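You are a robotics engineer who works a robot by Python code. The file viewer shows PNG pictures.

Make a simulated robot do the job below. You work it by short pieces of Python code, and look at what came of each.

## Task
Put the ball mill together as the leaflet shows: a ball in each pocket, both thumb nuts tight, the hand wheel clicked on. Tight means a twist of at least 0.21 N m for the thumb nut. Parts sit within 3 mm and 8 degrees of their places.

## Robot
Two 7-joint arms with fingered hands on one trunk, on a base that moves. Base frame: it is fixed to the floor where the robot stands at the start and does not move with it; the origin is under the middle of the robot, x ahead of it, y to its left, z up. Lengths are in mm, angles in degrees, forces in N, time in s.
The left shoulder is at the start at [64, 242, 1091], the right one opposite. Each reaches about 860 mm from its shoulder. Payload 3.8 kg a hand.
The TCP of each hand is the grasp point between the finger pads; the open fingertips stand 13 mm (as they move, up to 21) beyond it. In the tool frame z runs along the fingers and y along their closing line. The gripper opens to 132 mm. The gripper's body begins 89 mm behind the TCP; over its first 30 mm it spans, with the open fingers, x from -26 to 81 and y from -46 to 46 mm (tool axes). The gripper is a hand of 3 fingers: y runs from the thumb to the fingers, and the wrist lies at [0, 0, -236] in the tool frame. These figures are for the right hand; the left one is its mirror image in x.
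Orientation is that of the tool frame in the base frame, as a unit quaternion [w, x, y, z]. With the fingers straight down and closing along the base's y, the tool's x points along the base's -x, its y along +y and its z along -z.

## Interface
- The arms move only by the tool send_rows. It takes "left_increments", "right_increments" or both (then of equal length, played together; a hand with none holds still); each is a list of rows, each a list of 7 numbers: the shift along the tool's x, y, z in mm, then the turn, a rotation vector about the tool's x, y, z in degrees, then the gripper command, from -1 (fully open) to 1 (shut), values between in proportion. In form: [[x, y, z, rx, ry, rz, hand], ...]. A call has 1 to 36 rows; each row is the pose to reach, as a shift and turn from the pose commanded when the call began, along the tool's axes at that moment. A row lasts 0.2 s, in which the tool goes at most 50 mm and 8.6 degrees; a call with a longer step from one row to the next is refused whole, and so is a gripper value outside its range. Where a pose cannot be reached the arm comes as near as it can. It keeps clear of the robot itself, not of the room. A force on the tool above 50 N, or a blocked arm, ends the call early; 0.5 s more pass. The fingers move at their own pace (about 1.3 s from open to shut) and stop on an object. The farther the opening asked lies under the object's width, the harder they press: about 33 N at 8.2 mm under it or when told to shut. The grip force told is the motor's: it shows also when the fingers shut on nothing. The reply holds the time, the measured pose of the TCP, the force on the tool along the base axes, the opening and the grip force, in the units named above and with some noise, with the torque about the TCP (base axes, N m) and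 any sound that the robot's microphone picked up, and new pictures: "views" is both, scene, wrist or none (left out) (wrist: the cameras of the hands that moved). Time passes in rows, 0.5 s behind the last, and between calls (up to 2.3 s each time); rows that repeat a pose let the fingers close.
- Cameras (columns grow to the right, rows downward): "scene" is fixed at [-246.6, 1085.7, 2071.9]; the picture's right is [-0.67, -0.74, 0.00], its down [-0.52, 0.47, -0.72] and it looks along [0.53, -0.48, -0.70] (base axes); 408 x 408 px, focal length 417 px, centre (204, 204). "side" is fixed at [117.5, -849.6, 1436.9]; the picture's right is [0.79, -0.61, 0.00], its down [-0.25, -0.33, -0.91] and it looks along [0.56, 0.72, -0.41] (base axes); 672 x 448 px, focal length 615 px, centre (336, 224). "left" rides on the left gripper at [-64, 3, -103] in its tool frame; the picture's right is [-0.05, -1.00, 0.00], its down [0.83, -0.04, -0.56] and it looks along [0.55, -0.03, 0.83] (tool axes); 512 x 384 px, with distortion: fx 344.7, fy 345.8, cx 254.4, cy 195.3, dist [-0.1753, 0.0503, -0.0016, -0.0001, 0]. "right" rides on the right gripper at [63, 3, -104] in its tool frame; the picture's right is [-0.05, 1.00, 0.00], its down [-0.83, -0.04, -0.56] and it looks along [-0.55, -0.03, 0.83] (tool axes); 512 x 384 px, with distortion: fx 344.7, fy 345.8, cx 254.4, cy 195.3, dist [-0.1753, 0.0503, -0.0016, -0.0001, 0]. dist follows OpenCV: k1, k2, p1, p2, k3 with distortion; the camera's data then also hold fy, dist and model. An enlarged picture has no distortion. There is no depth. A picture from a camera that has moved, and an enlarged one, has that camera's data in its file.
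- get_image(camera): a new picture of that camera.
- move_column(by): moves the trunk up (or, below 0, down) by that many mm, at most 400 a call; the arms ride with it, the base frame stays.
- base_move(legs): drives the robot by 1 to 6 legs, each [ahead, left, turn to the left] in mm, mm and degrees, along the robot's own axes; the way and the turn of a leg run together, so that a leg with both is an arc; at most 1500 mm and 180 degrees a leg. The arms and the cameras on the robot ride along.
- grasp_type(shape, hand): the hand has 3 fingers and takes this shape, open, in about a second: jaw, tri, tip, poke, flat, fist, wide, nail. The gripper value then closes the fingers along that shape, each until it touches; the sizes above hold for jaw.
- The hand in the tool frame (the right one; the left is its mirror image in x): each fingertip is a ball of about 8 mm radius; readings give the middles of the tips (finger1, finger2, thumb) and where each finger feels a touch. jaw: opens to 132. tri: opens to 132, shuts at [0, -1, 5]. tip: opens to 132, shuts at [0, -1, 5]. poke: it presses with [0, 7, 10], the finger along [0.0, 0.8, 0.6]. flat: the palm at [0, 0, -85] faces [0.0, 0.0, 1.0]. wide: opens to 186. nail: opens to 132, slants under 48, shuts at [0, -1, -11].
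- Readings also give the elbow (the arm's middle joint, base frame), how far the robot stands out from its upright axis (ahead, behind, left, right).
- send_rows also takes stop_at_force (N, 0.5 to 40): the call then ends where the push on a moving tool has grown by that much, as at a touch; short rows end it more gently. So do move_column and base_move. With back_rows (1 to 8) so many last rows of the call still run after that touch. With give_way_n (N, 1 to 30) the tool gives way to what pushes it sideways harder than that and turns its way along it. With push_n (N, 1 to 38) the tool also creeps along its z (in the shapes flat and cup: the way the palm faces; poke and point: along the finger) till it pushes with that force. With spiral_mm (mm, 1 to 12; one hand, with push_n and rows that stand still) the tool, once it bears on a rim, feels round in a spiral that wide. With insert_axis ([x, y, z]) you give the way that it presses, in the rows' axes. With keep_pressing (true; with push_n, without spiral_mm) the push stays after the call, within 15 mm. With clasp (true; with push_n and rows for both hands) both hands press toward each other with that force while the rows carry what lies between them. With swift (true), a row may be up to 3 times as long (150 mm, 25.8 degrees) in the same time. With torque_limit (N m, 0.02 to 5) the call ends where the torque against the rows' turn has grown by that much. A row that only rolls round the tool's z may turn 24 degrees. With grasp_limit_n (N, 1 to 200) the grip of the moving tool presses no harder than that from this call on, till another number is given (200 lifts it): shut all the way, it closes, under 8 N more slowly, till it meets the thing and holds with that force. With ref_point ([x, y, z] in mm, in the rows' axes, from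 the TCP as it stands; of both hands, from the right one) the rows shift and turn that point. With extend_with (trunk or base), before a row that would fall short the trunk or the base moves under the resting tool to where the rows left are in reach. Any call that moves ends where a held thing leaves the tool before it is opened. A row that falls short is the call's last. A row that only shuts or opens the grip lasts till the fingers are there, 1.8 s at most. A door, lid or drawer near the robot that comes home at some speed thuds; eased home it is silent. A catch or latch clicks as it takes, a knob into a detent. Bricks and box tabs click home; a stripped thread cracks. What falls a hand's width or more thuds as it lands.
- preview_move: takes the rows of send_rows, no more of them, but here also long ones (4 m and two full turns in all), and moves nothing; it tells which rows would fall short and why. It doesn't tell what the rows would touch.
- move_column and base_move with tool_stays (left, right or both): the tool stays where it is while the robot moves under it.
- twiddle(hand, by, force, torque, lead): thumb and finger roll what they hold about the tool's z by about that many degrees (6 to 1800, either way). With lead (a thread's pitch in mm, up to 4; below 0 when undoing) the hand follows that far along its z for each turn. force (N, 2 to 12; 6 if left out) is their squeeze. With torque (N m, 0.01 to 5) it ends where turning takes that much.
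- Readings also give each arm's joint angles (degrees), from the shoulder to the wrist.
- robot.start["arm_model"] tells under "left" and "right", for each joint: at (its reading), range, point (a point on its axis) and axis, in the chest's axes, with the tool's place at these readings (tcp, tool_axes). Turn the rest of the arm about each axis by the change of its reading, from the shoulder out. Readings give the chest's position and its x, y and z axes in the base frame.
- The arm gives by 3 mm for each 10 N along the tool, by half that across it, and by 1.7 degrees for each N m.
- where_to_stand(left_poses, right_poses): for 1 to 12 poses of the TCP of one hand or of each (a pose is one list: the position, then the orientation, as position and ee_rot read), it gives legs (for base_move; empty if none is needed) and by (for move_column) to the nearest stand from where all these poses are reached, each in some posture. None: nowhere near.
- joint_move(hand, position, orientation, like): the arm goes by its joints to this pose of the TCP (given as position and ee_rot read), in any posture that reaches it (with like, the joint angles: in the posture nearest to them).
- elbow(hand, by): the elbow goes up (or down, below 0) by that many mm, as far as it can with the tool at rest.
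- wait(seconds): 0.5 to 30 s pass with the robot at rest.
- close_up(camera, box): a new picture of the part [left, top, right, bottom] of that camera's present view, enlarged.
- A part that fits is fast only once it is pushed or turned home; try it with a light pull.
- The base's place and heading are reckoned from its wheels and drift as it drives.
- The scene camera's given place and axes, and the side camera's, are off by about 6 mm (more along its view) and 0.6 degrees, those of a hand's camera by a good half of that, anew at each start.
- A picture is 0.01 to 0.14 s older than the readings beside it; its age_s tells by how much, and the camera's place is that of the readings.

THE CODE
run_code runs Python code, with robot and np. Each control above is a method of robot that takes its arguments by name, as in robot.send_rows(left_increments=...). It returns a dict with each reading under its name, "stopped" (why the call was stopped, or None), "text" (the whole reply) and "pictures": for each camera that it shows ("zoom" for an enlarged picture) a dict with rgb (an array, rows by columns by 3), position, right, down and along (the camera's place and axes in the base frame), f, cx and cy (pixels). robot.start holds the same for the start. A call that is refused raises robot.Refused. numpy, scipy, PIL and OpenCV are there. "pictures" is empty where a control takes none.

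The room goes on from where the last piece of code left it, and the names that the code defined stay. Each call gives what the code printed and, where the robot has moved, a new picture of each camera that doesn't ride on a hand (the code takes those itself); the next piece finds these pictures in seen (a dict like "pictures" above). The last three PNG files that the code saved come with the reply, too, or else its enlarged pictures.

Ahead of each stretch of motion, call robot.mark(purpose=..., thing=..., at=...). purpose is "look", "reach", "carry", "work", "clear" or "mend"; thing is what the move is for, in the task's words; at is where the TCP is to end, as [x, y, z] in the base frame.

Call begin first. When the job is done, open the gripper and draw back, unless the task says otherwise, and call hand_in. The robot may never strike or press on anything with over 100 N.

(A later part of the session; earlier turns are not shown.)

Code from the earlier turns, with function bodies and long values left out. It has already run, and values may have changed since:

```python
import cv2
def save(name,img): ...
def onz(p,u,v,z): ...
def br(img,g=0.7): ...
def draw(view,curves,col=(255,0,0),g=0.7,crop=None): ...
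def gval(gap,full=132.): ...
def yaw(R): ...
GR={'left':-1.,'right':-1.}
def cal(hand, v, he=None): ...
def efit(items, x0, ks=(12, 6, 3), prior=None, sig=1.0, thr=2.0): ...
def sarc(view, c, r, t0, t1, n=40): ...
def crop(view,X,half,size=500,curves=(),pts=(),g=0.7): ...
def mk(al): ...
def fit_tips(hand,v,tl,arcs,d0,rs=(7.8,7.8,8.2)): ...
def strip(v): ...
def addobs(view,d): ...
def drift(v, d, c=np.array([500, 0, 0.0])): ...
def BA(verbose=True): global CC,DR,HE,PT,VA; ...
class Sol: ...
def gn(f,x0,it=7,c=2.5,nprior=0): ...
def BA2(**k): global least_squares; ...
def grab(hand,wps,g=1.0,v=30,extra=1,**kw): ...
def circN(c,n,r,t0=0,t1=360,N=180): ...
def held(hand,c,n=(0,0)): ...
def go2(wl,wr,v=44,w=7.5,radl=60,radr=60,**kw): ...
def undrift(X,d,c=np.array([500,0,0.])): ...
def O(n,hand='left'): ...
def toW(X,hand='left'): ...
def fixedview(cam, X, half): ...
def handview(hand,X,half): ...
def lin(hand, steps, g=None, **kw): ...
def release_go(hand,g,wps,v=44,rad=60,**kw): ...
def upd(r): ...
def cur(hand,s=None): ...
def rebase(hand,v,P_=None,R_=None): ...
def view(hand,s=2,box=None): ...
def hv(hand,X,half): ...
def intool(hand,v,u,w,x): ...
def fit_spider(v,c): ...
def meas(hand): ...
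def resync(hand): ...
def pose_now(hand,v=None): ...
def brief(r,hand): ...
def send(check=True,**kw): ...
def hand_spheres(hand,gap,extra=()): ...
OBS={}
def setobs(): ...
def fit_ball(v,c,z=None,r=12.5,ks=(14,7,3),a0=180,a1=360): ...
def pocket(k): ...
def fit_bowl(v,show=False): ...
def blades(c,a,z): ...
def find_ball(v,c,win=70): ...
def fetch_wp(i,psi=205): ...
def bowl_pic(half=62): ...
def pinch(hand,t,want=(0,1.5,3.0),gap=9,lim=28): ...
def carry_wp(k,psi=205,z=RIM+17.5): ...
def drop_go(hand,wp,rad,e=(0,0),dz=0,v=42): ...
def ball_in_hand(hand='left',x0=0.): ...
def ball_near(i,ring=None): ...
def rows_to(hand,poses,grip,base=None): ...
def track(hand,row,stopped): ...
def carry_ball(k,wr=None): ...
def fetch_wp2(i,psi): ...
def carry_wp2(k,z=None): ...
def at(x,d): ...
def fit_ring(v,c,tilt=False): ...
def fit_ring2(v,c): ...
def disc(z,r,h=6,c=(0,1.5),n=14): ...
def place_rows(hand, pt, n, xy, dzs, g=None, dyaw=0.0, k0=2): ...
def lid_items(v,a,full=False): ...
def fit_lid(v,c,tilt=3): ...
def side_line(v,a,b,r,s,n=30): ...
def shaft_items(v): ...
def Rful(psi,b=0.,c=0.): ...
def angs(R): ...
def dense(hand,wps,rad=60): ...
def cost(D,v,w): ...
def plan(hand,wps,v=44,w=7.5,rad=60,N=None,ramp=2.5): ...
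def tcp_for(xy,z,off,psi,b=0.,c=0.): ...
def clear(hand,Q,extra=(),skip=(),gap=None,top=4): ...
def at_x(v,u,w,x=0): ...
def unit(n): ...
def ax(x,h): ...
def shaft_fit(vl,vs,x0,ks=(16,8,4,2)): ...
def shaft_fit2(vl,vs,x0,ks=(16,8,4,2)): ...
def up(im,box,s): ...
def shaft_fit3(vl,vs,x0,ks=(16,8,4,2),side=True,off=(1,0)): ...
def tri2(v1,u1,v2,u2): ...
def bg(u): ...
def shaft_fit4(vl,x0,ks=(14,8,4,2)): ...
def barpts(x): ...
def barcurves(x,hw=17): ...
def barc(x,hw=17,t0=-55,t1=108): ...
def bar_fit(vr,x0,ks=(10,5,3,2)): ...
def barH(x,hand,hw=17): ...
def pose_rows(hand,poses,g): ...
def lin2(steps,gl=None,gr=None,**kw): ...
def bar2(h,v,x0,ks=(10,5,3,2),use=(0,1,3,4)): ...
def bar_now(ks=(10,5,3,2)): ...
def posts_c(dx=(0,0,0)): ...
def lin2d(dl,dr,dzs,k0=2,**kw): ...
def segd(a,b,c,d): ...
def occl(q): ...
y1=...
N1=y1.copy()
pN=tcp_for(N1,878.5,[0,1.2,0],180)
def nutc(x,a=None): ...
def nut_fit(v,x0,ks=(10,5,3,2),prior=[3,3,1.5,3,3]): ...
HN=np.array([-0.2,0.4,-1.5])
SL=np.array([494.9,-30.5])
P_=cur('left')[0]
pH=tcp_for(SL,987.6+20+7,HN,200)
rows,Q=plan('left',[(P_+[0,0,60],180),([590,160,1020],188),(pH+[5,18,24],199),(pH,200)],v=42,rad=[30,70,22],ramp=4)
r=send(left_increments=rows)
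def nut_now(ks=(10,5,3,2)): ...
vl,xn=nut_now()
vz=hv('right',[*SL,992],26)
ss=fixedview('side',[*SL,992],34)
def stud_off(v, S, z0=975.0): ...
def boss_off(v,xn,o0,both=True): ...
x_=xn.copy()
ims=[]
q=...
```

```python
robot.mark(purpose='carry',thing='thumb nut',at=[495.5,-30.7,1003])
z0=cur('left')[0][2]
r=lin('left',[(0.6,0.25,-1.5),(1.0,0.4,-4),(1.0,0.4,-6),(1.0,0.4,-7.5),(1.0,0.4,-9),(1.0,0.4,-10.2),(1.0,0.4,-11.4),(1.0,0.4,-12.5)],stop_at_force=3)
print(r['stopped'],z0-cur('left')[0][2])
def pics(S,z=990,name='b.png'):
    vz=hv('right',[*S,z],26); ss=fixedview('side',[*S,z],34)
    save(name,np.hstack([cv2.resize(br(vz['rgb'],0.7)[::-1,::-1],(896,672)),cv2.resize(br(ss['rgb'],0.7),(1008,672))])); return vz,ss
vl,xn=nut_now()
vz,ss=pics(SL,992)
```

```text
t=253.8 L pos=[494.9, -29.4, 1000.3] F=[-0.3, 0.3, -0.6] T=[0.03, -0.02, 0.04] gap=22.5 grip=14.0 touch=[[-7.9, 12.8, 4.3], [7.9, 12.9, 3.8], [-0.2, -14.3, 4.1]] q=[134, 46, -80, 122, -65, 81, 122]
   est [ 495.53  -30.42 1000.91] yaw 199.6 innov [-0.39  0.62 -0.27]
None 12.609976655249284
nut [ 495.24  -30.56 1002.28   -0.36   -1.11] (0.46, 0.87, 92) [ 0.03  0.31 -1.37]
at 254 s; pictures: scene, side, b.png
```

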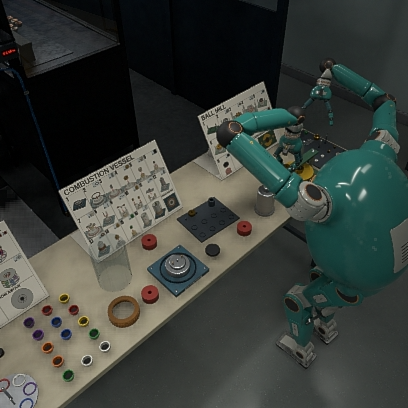

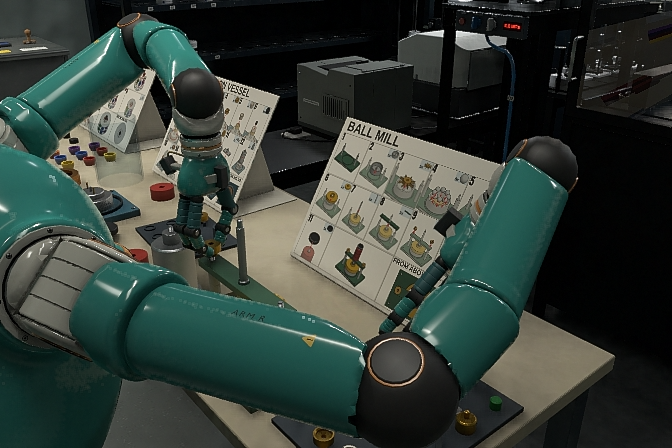

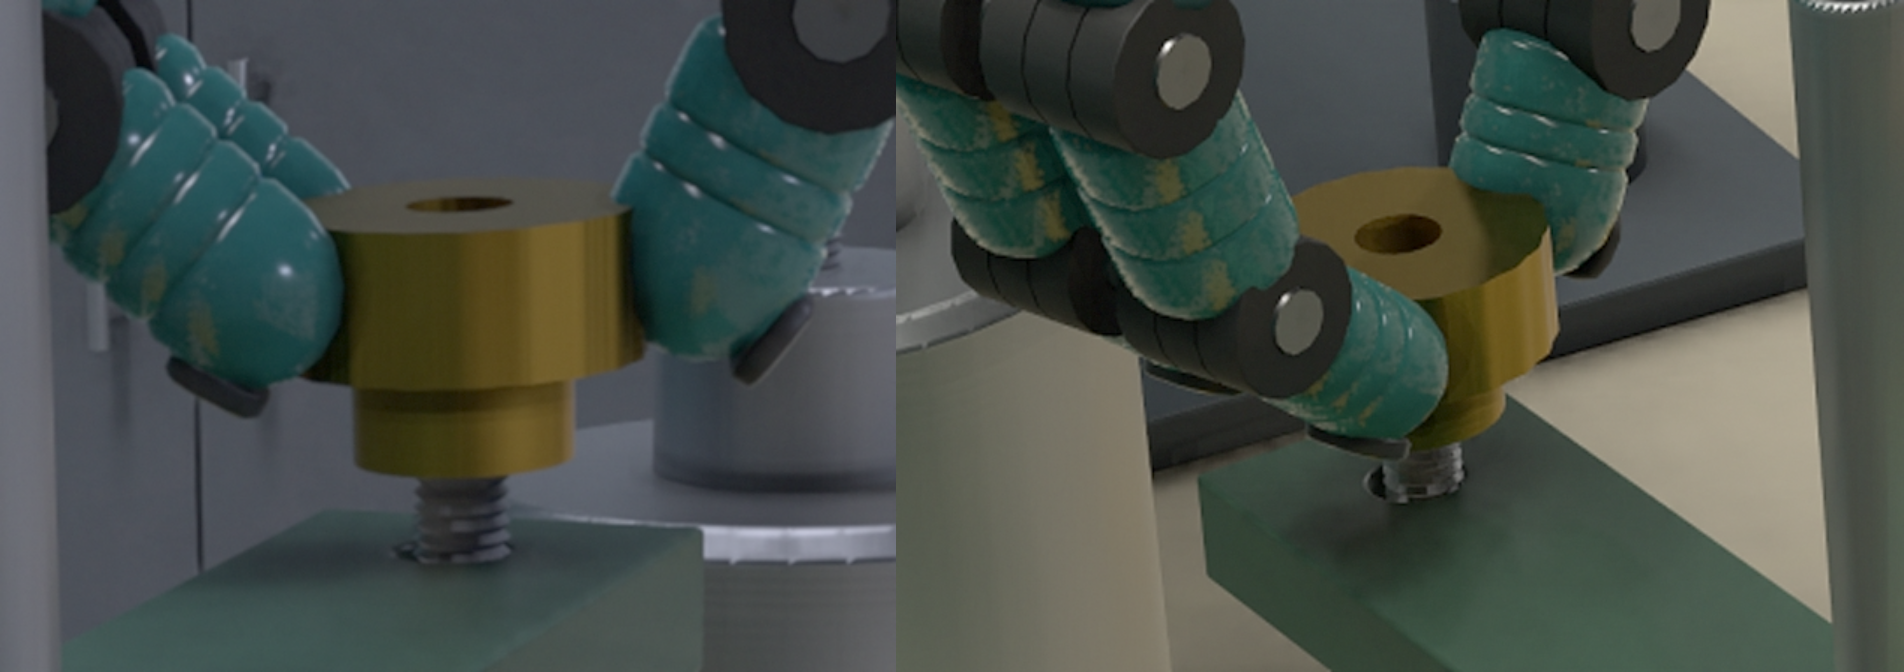

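```python
z0=cur('left')[0][2]
r=lin('left',[(0,0,-z) for z in(1,2,3,4,5,6,7,8)],stop_at_force=3)
print(r['stopped'],z0-cur('left')[0][2])
vl,xn=nut_now()
vz,ss=pics(SL,992)
```

```text
t=254.9 L stopped=stopped in row 3 (left hand): the force on the tool changed by as much as was asked; the c pos=[495.7, -30.7, 998.2] F=[-0.1, 0.2, -0.9] T=[-0.03, 0.0, -0.02] gap=22.5 grip=14.7 touch=[[-6.6, 12.1, 4.3], [7.9, 13.6, 4.0], [0.2, -14.3, 3.7]] q=[134, 46, -80, 122, -66, 81, 123]
   est [495.37 -31.48 998.07] yaw 199.6 innov [-0.17 -1.06  5.16]
stopped in row 3 (left hand): the force on the tool changed by as much as was asked; the commanded pose now lies on the row's line, as far along as the tool got 2.8359475753030665
nut [495.25 -31.63 999.21   0.37  -0.04] (0.43, 0.91, 89) [ 0.1   0.15 -1.13]
at 255 s; pictures: scene, side, b.png
```

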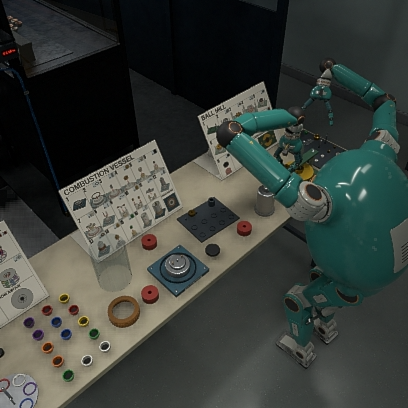

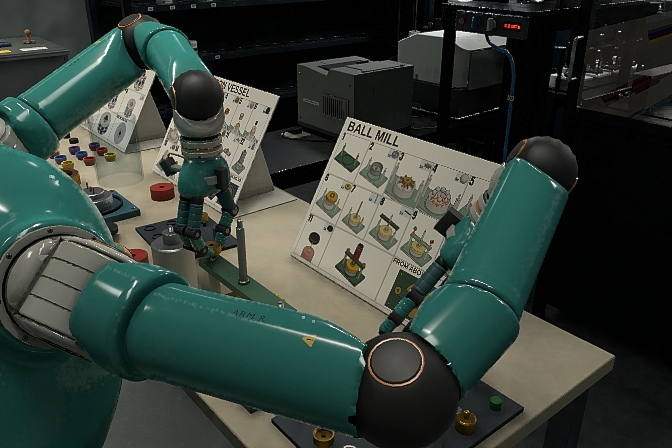

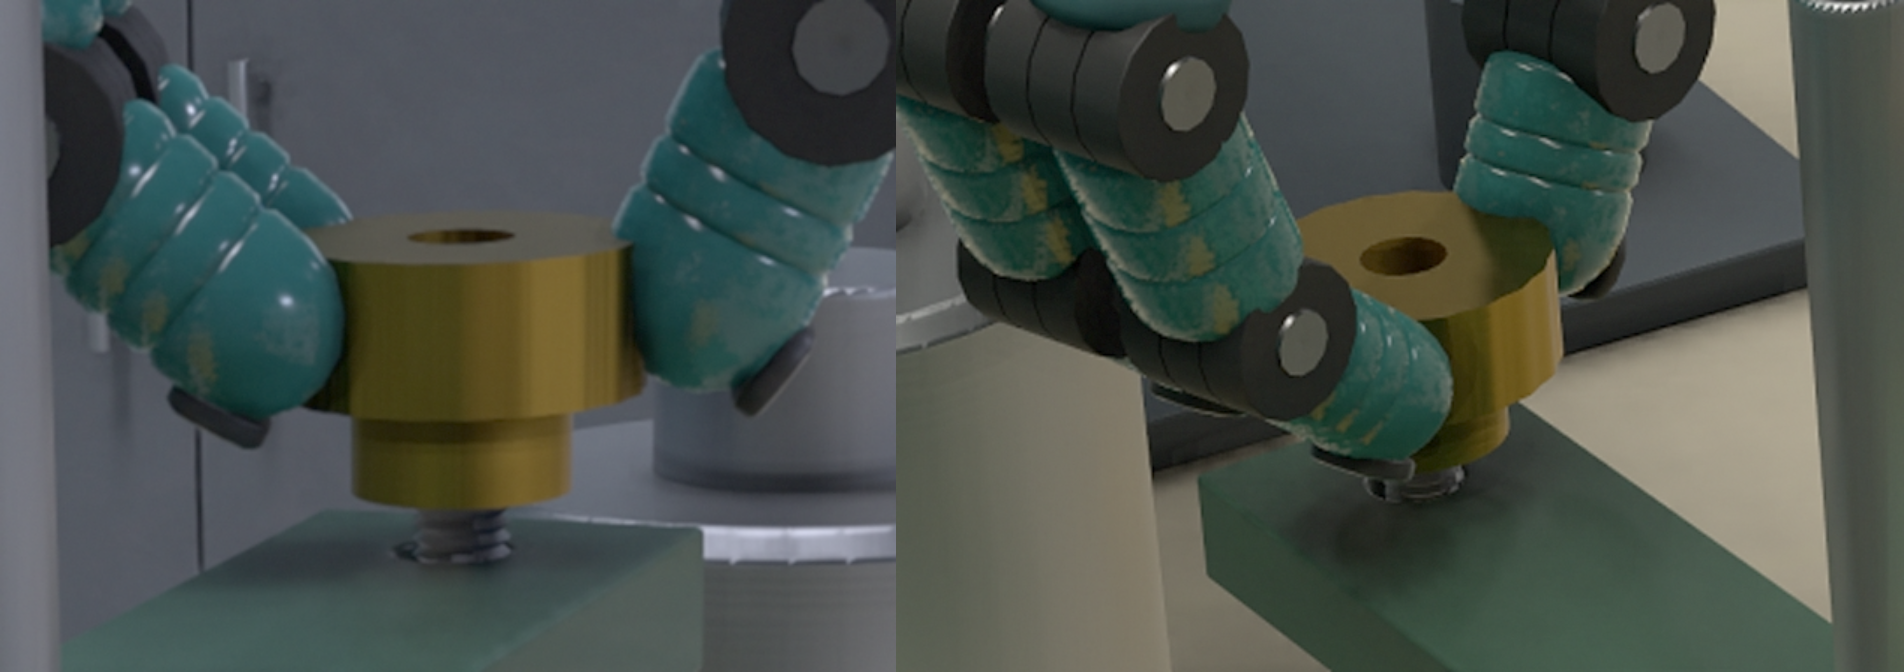

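```python
robot.mark(purpose='work',thing='thumb nut',at=[495.4,-30.8,996])
r=upd(robot.twiddle(hand='left',by=540,force=8,torque=0.3,lead=1.25)); resync('left')
print(r['text'])
vl,xn=nut_now()
save('a.png',draw(vl,nutc(xn)))
vz,ss=pics(SL,992)
```

```text
time: 284.4
left_position: [495.8, -30.1, 997.5]
left_ee_rot: [0.002, 0.575, 0.818, 0.001]
left_wrist_force: [0.6, 0.1, 0.0]
left_mean force: [0.11, 0.16, 0.18]
left_ft_torque: [-0.02, -0.01, 0.03]
left_finger_gap: 29.8
left_grasp_force: 0.1
left_shape: tip
left_fingertips: [[-11.5, 24.0, 6.1], [11.5, 24.5, 6.4], [-0.3, -25.3, 5.0]]
left_joint angles: [109.4, 34.5, -52.0, 121.7, -77.5, 108.0, -48.1]
left_elbow: [576.1, 241.2, 1134.0]
right_position: [613.6, -365.6, 1013.6]
right_ee_rot: [-0.146, 0.822, -0.494, -0.242]
right_wrist_force: [0.1, 0.7, 0.6]
right_mean force: [0.18, -0.03, 0.02]
right_ft_torque: [-0.02, -0.03, -0.01]
right_finger_gap: 131.2
right_grasp_force: 0.0
right_shape: nail
right_fingertips: [[11.7, 73.8, 4.9], [-12.0, 74.3, 5.3], [0.5, -74.3, 4.7]]
right_joint angles: [66.5, 83.1, -19.3, 89.5, 122.9, -111.1, -172.6]
right_elbow: [407.6, -555.5, 1106.3]
trunk travel left (down, up): [-410.0, 72.0]
robot x, y, heading: [177.3, -31.1, 0.5]
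stands out: [548.0, 280.0, 342.0, 593.0]
chest position: [208.3, -32.9, 1110.8]
chest axes: [[0.9232, 0.0101, -0.3843], [-0.011, 0.9999, 0.0], [0.3842, 0.0042, 0.9232]]
fingers rolled: 540.0
strokes: 4
nut [495.46 -31.37 998.21  -0.26  -0.04] (0.38, 0.98, 101) [-0.61  0.36 -1.65]
at 284 s; pictures: scene, side, a.png, b.png
```

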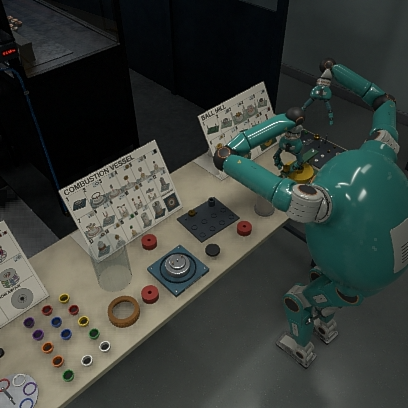

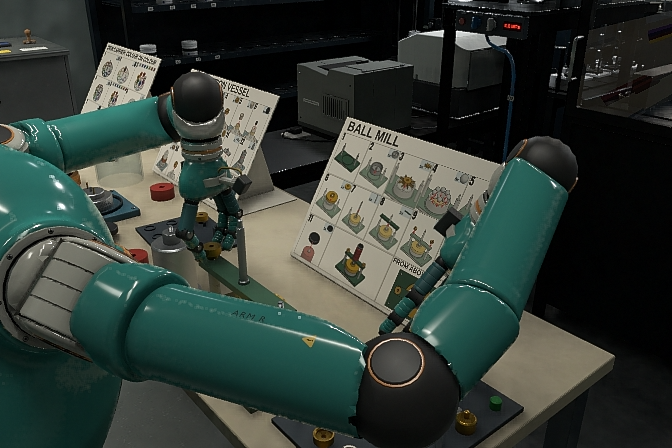

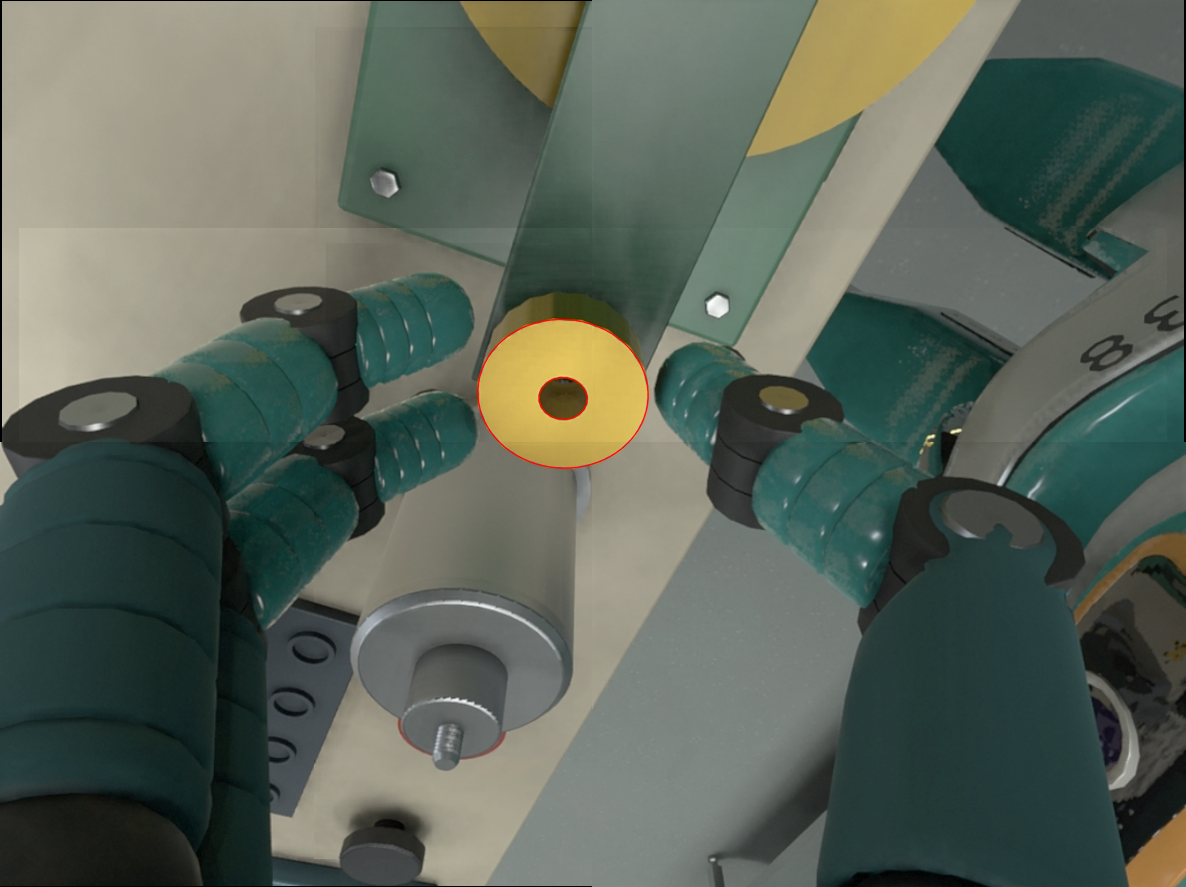

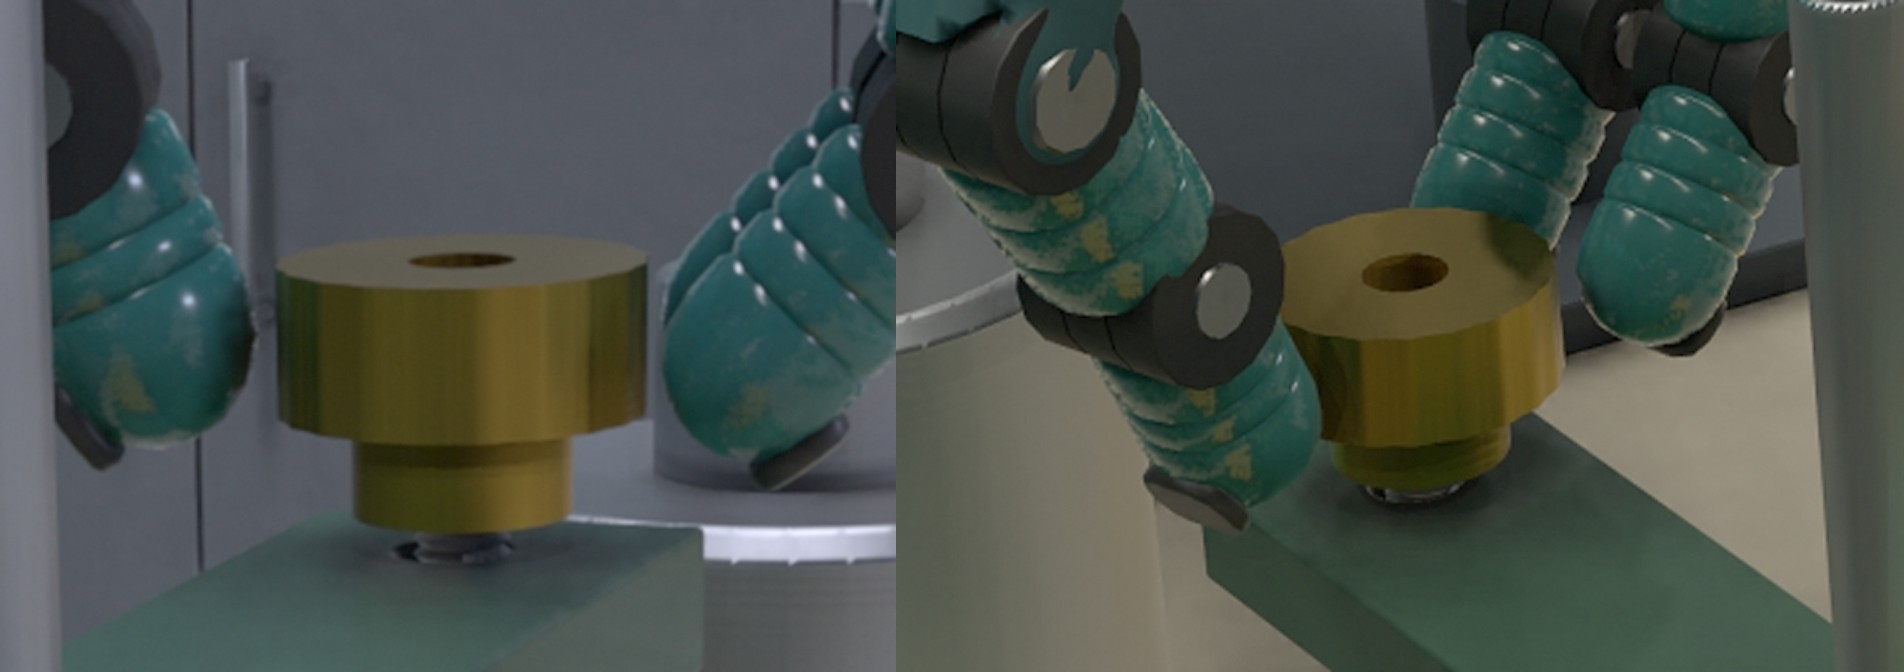

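```python
robot.mark(purpose='work',thing='thumb nut',at=[495.4,-30.8,993.5])
r=upd(robot.twiddle(hand='left',by=1200,force=8,torque=0.3,lead=1.25)); resync('left')
print('\n'.join(l for l in r['text'].split('\n') if not l.startswith(('right','chest','trunk','robot','stands'))))
print(angs(cur('left')[1]))
vl,xn=nut_now()
save('a.png',draw(vl,nutc(xn)))
vz,ss=pics(SL,992)
```

```text
time: 373.2
left_position: [497.2, -19.8, 990.1]
left_ee_rot: [-0.001, 0.794, 0.608, 0.009]
left_wrist_force: [0.3, 0.0, -1.0]
left_mean force: [1.56, 1.43, 0.16]
left_ft_torque: [0.02, 0.01, 0.03]
left_finger_gap: 24.1
left_grasp_force: 0.1
left_shape: tip
left_fingertips: [[-11.5, 22.1, 5.5], [11.8, 2.7, 0.4], [0.1, -19.2, 2.8]]
left_touch: [[-13.0, 15.0, 4.4], -, [-3.8, -10.6, 2.4]]
left_joint angles: [107.2, 34.9, -50.3, 123.2, -78.8, 110.5, -82.9]
left_elbow: [573.2, 246.2, 1121.6]
fingers rolled: 1087.0
strokes: 10
(np.float64(-15.124256364122672), np.float64(0.87978807620021), np.float64(-0.5954980070987165))
nut [497.39 -19.92 992.79  -1.2    0.02] (0.51, 0.71, 28) [-0.3  -0.02 -2.77]
at 373 s; pictures: scene, side, a.png, b.png
```

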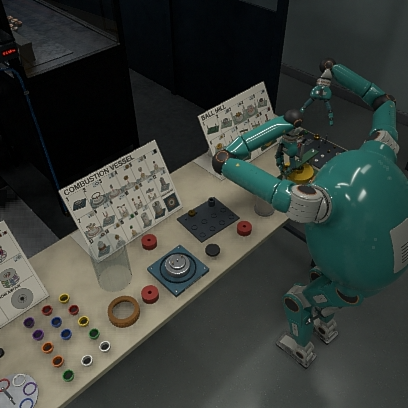

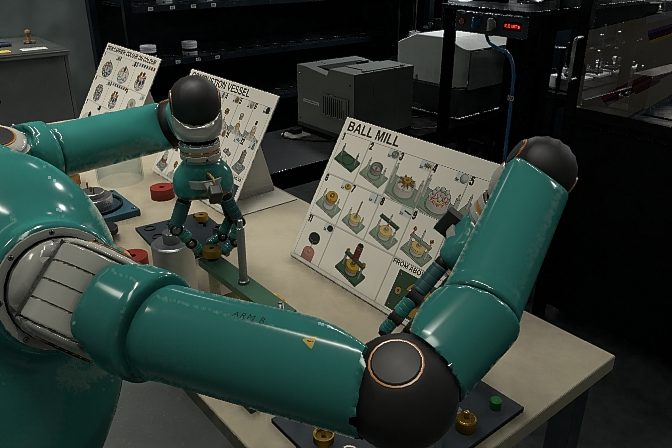

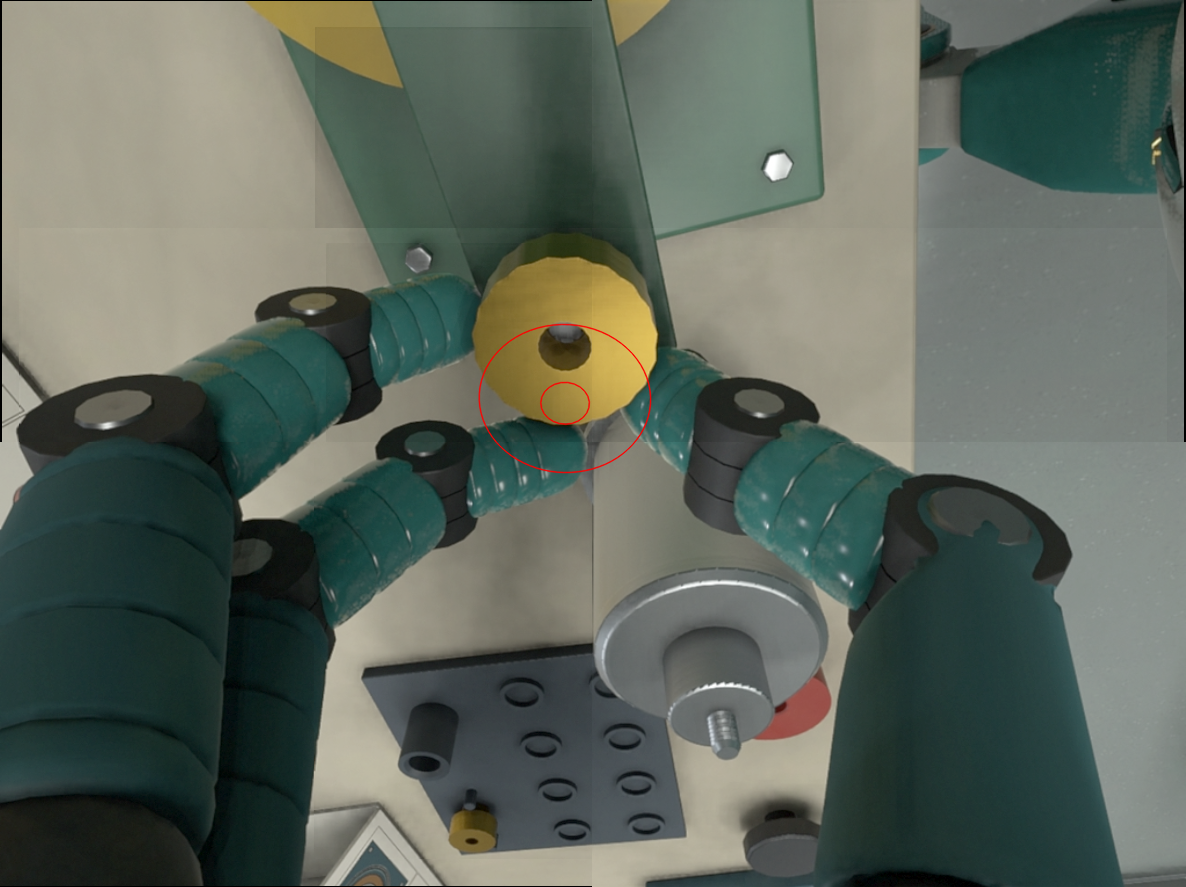

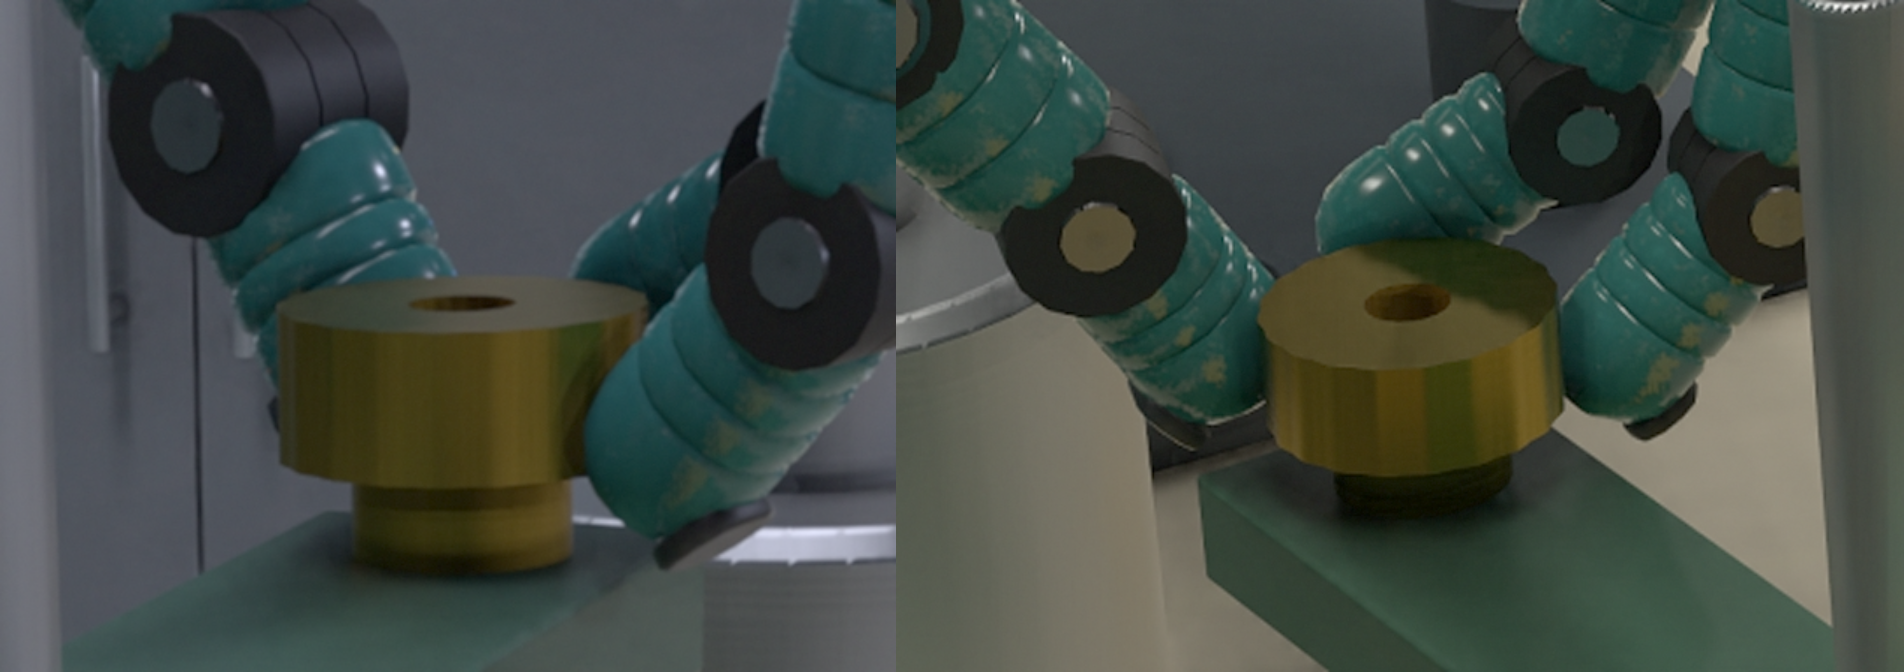

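```python
print(r['stopped']); print(r['text']); print([k for k in r.keys()])
c=onz(vl,565,347,995); xn,q=nut_fit(vl,[*c,0,0]); print(xn,q,held('left',xn[:3])[0])
print(meas('left')[0],cur('left')[0])
save('a.png',draw(vl,nutc(xn)))
```

```text
None
time: 373.2
left_position: [497.2, -19.8, 990.1]
left_ee_rot: [-0.001, 0.794, 0.608, 0.009]
left_wrist_force: [0.3, 0.0, -1.0]
left_mean force: [1.56, 1.43, 0.16]
left_ft_torque: [0.02, 0.01, 0.03]
left_finger_gap: 24.1
left_grasp_force: 0.1
left_shape: tip
left_fingertips: [[-11.5, 22.1, 5.5], [11.8, 2.7, 0.4], [0.1, -19.2, 2.8]]
left_touch: [[-13.0, 15.0, 4.4], -, [-3.8, -10.6, 2.4]]
left_joint angles: [107.2, 34.9, -50.3, 123.2, -78.8, 110.5, -82.9]
left_elbow: [573.2, 246.2, 1121.6]
right_position: [613.6, -365.6, 1013.6]
right_ee_rot: [-0.146, 0.822, -0.494, -0.242]
right_wrist_force: [0.2, 0.4, 0.1]
right_mean force: [0.17, -0.12, -0.16]
right_ft_torque: [0.02, 0.0, 0.01]
right_finger_gap: 131.2
right_grasp_force: 0.1
right_shape: nail
right_fingertips: [[11.7, 73.8, 4.9], [-12.0, 74.3, 5.3], [0.5, -74.3, 4.7]]
right_joint angles: [66.7, 83.2, -19.2, 89.6, 123.0, -111.2, -172.4]
right_elbow: [406.7, -553.4, 1102.3]
trunk travel left (down, up): [-409.0, 73.0]
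robot x, y, heading: [177.3, -31.1, 0.5]
stands out: [548.0, 280.0, 348.0, 593.0]
chest position: [208.8, -32.9, 1109.8]
chest axes: [[0.9219, 0.0101, -0.3873], [-0.011, 0.9999, 0.0], [0.3873, 0.0043, 0.922]]
fingers rolled: 1087.0
strokes: 10
['stopped', 'text', 'time', 'left_position', 'left_ee_rot', 'left_wrist_force', 'left_mean force', 'left_ft_torque', 'left_finger_gap', 'left_grasp_force', 'left_shape', 'left_fingertips', 'left_touch', 'left_joint angles', 'left_elbow', 'right_position', 'right_ee_rot', 'right_wrist_force', 'right_mean force', 'right_ft_torque', 'right_finger_gap', 'right_grasp_force', 'right_shape', 'right_fingertips', 'right_joint angles', 'right_elbow', 'trunk travel left (down, up)', 'robot x, y, heading', 'stands out', 'chest position', 'chest axes', 'fingers rolled', 'strokes', 'pictures']
[494.64 -31.26 994.55   0.31  -0.02] (0.47, 0.95, 101) [-11.94   0.3   -4.71]
[497.53 -19.61 990.02] [497.53 -19.61 990.02]
at 373 s; pictures: a.png
```

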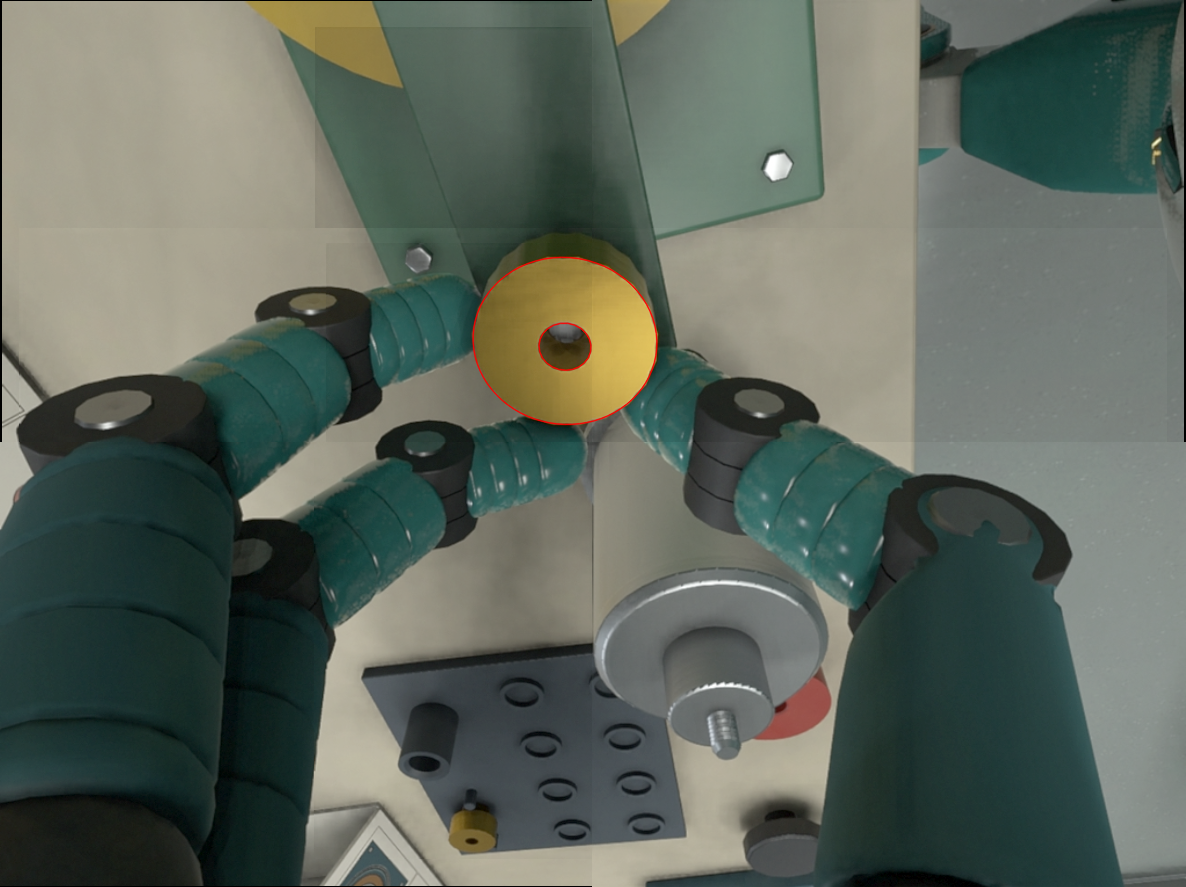

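```python
SL=xn[:2].copy(); P_,R_=cur('left'); HN0=np.array([0,0.4,-1.5])
GR['left']=gval(46)
pc=lambda ps: tcp_for(SL,994.7,HN0,ps)
rows,Q=plan('left',[(P_+[0,0,2.5],345,gval(46)),(pc(355),355),(pc(45),45)],v=6,w=8,rad=[2,3],ramp=1.5)
print(Q.round(1))
rows=[[0,0,-0.5,0,0,0,gval(46)]]+rows+[rows[-1][:6]+[gval(12)]]*2
robot.mark(purpose='mend',thing='thumb nut',at=[float(v) for v in pc(45)])
r=send(left_increments=rows,grasp_limit_n=24)
print(r['left_fingertips'])
vl,xn=nut_now()
save('a.png',draw(vl,nutc(xn)))
vz,ss=pics(SL,992)
```

```text
[[497.4 -19.9 991.9 -14.8   0.3   0.2  -0.1]
 [496.  -25.  992.8 -10.4   0.3   0.    0. ]
 [494.7 -29.6 993.1  -4.4   0.3   0.    0. ]
 [494.5 -30.6 993.2   3.5   0.3   0.    0. ]
 [494.4 -31.1 993.2  11.4   0.3   0.    0. ]
 [494.3 -31.3 993.2  19.3   0.3   0.    0. ]
 [494.3 -31.4 993.2  27.2   0.3   0.    0. ]
 [494.3 -31.5 993.2  35.1   0.3   0.    0. ]
 [494.3 -31.5 993.2  42.4   0.3   0.    0. ]
 [494.4 -31.5 993.2  45.    0.3   0.    0. ]]
t=377.4 L pos=[495.7, -32.6, 992.7] F=[-1.8, -1.0, 0.2] Fm=[-1.5, -1.02, -0.32] T=[0.01, 0.04, 0.03] gap=22.8 grip=16.7 touch=[[-8.3, 13.2, 3.7], [7.1, 13.6, 5.2], [-0.4, -11.7, 2.6]] q=[119, 40, -64, 122, -74, 96, -26]
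   est [494.86 -32.12 992.69] yaw 44.9 innov [ 0.96 -1.08 -0.95]
[[-11.9, 17.2, 4.2], [11.7, 17.8, 4.0], [0.6, -17.5, 2.9]]
nut [496.22 -31.35 994.79  -0.28   0.02] (0.39, 0.89, 93) [-0.42  1.51 -2.1 ]
at 377 s; pictures: scene, side, a.png, b.png
```

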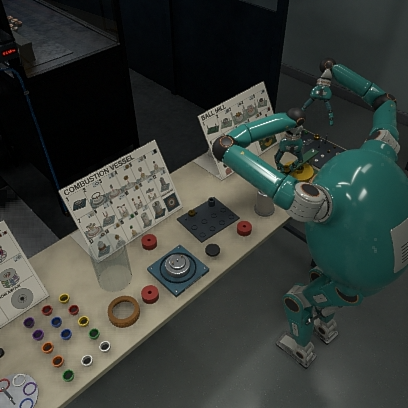

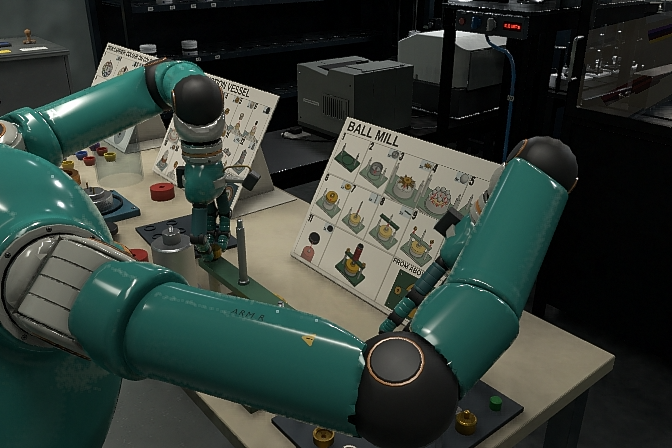

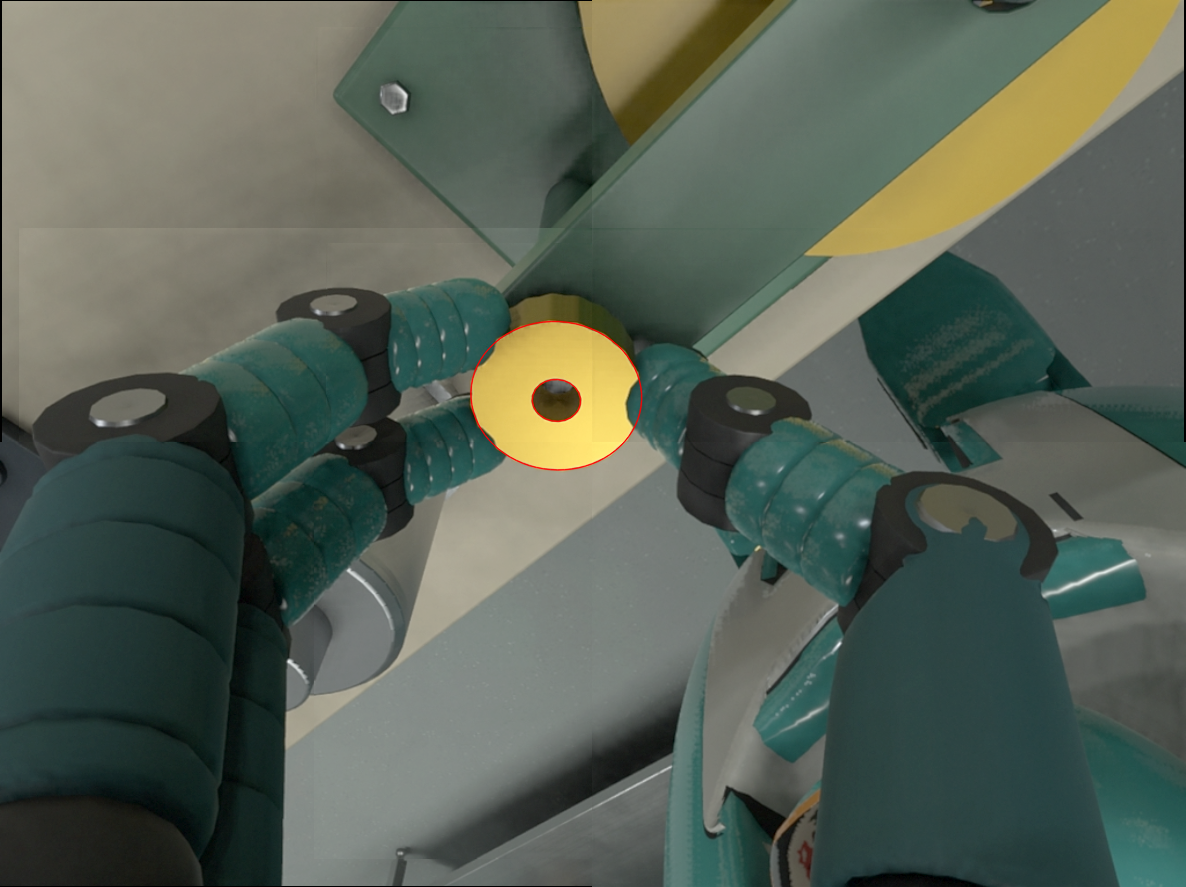

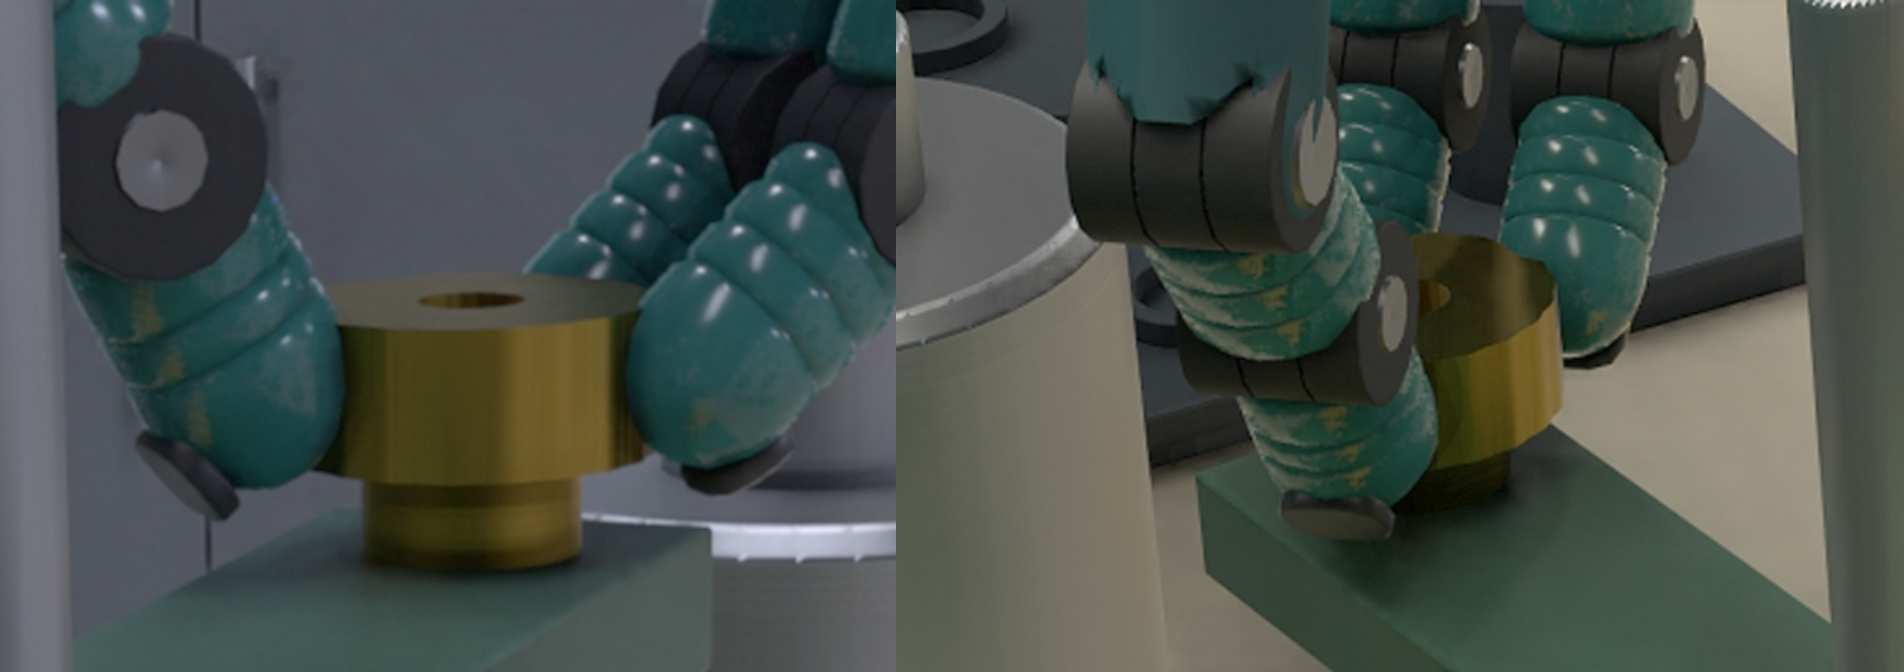

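```python
robot.mark(purpose='work',thing='thumb nut',at=[495,-32,992.7])
ps0=angs(cur('left')[1])[0]
def roll_rows(degs,g,c=(0,1.0),lead=0.):
    rows=[]
    for a in degs:
        t=np.radians(a); c_=np.array(c); R2=np.array([[np.cos(t),-np.sin(t)],[np.sin(t),np.cos(t)]]); s=c_-R2@c_
        rows.append([float(s[0]),float(s[1]),float(lead*a/360),0,0,float(a),float(g)])
    return rows
rows=roll_rows([0]+list(np.arange(2,72,2.)),GR['left'],(-0.3,1.2))
r=upd(robot.send_rows(left_increments=rows,torque_limit=0.28)); resync('left')
print('\n'.join(l for l in r['text'].split('\n') if not l.startswith(('right','chest','trunk','robot','stands'))))
print(ps0,angs(cur('left')[1]))
vl,xn=nut_now()
vz,ss=pics(SL,992)
```

```text
time: 379.0
left_position: [495.3, -32.4, 992.9]
left_ee_rot: [0.0, 0.434, 0.901, 0.003]
left_wrist_force: [-0.9, -0.8, -0.1]
left_ft_torque: [0.02, 0.01, 0.23]
left_finger_gap: 21.3
left_grasp_force: 23.9
left_shape: tip
left_fingertips: [[-11.9, 17.2, 4.2], [11.1, 16.7, 4.9], [0.6, -17.5, 2.9]]
left_touch: [[-7.9, 13.6, 4.1], [8.0, 14.8, 4.7], [1.1, -11.9, 2.8]]
left_joint angles: [118.0, 40.1, -63.2, 122.1, -73.8, 96.2, -32.2]
left_elbow: [563.1, 252.4, 1190.9]
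left joints allow a turn about the tool's z of: [140.0, -230.0]
stopped in row 6 (left hand): the torque grew by the amount asked; the commanded pose is now the measured one
44.91158542362874 (np.float64(38.45237303802215), np.float64(0.13467577960074897), np.float64(-0.28332402564034326))
nut [496.71 -31.33 994.5   -0.06  -0.62] (0.4, 0.93, 89) [-0.37  1.59 -1.44]
at 379 s; pictures: scene, side, b.png
```

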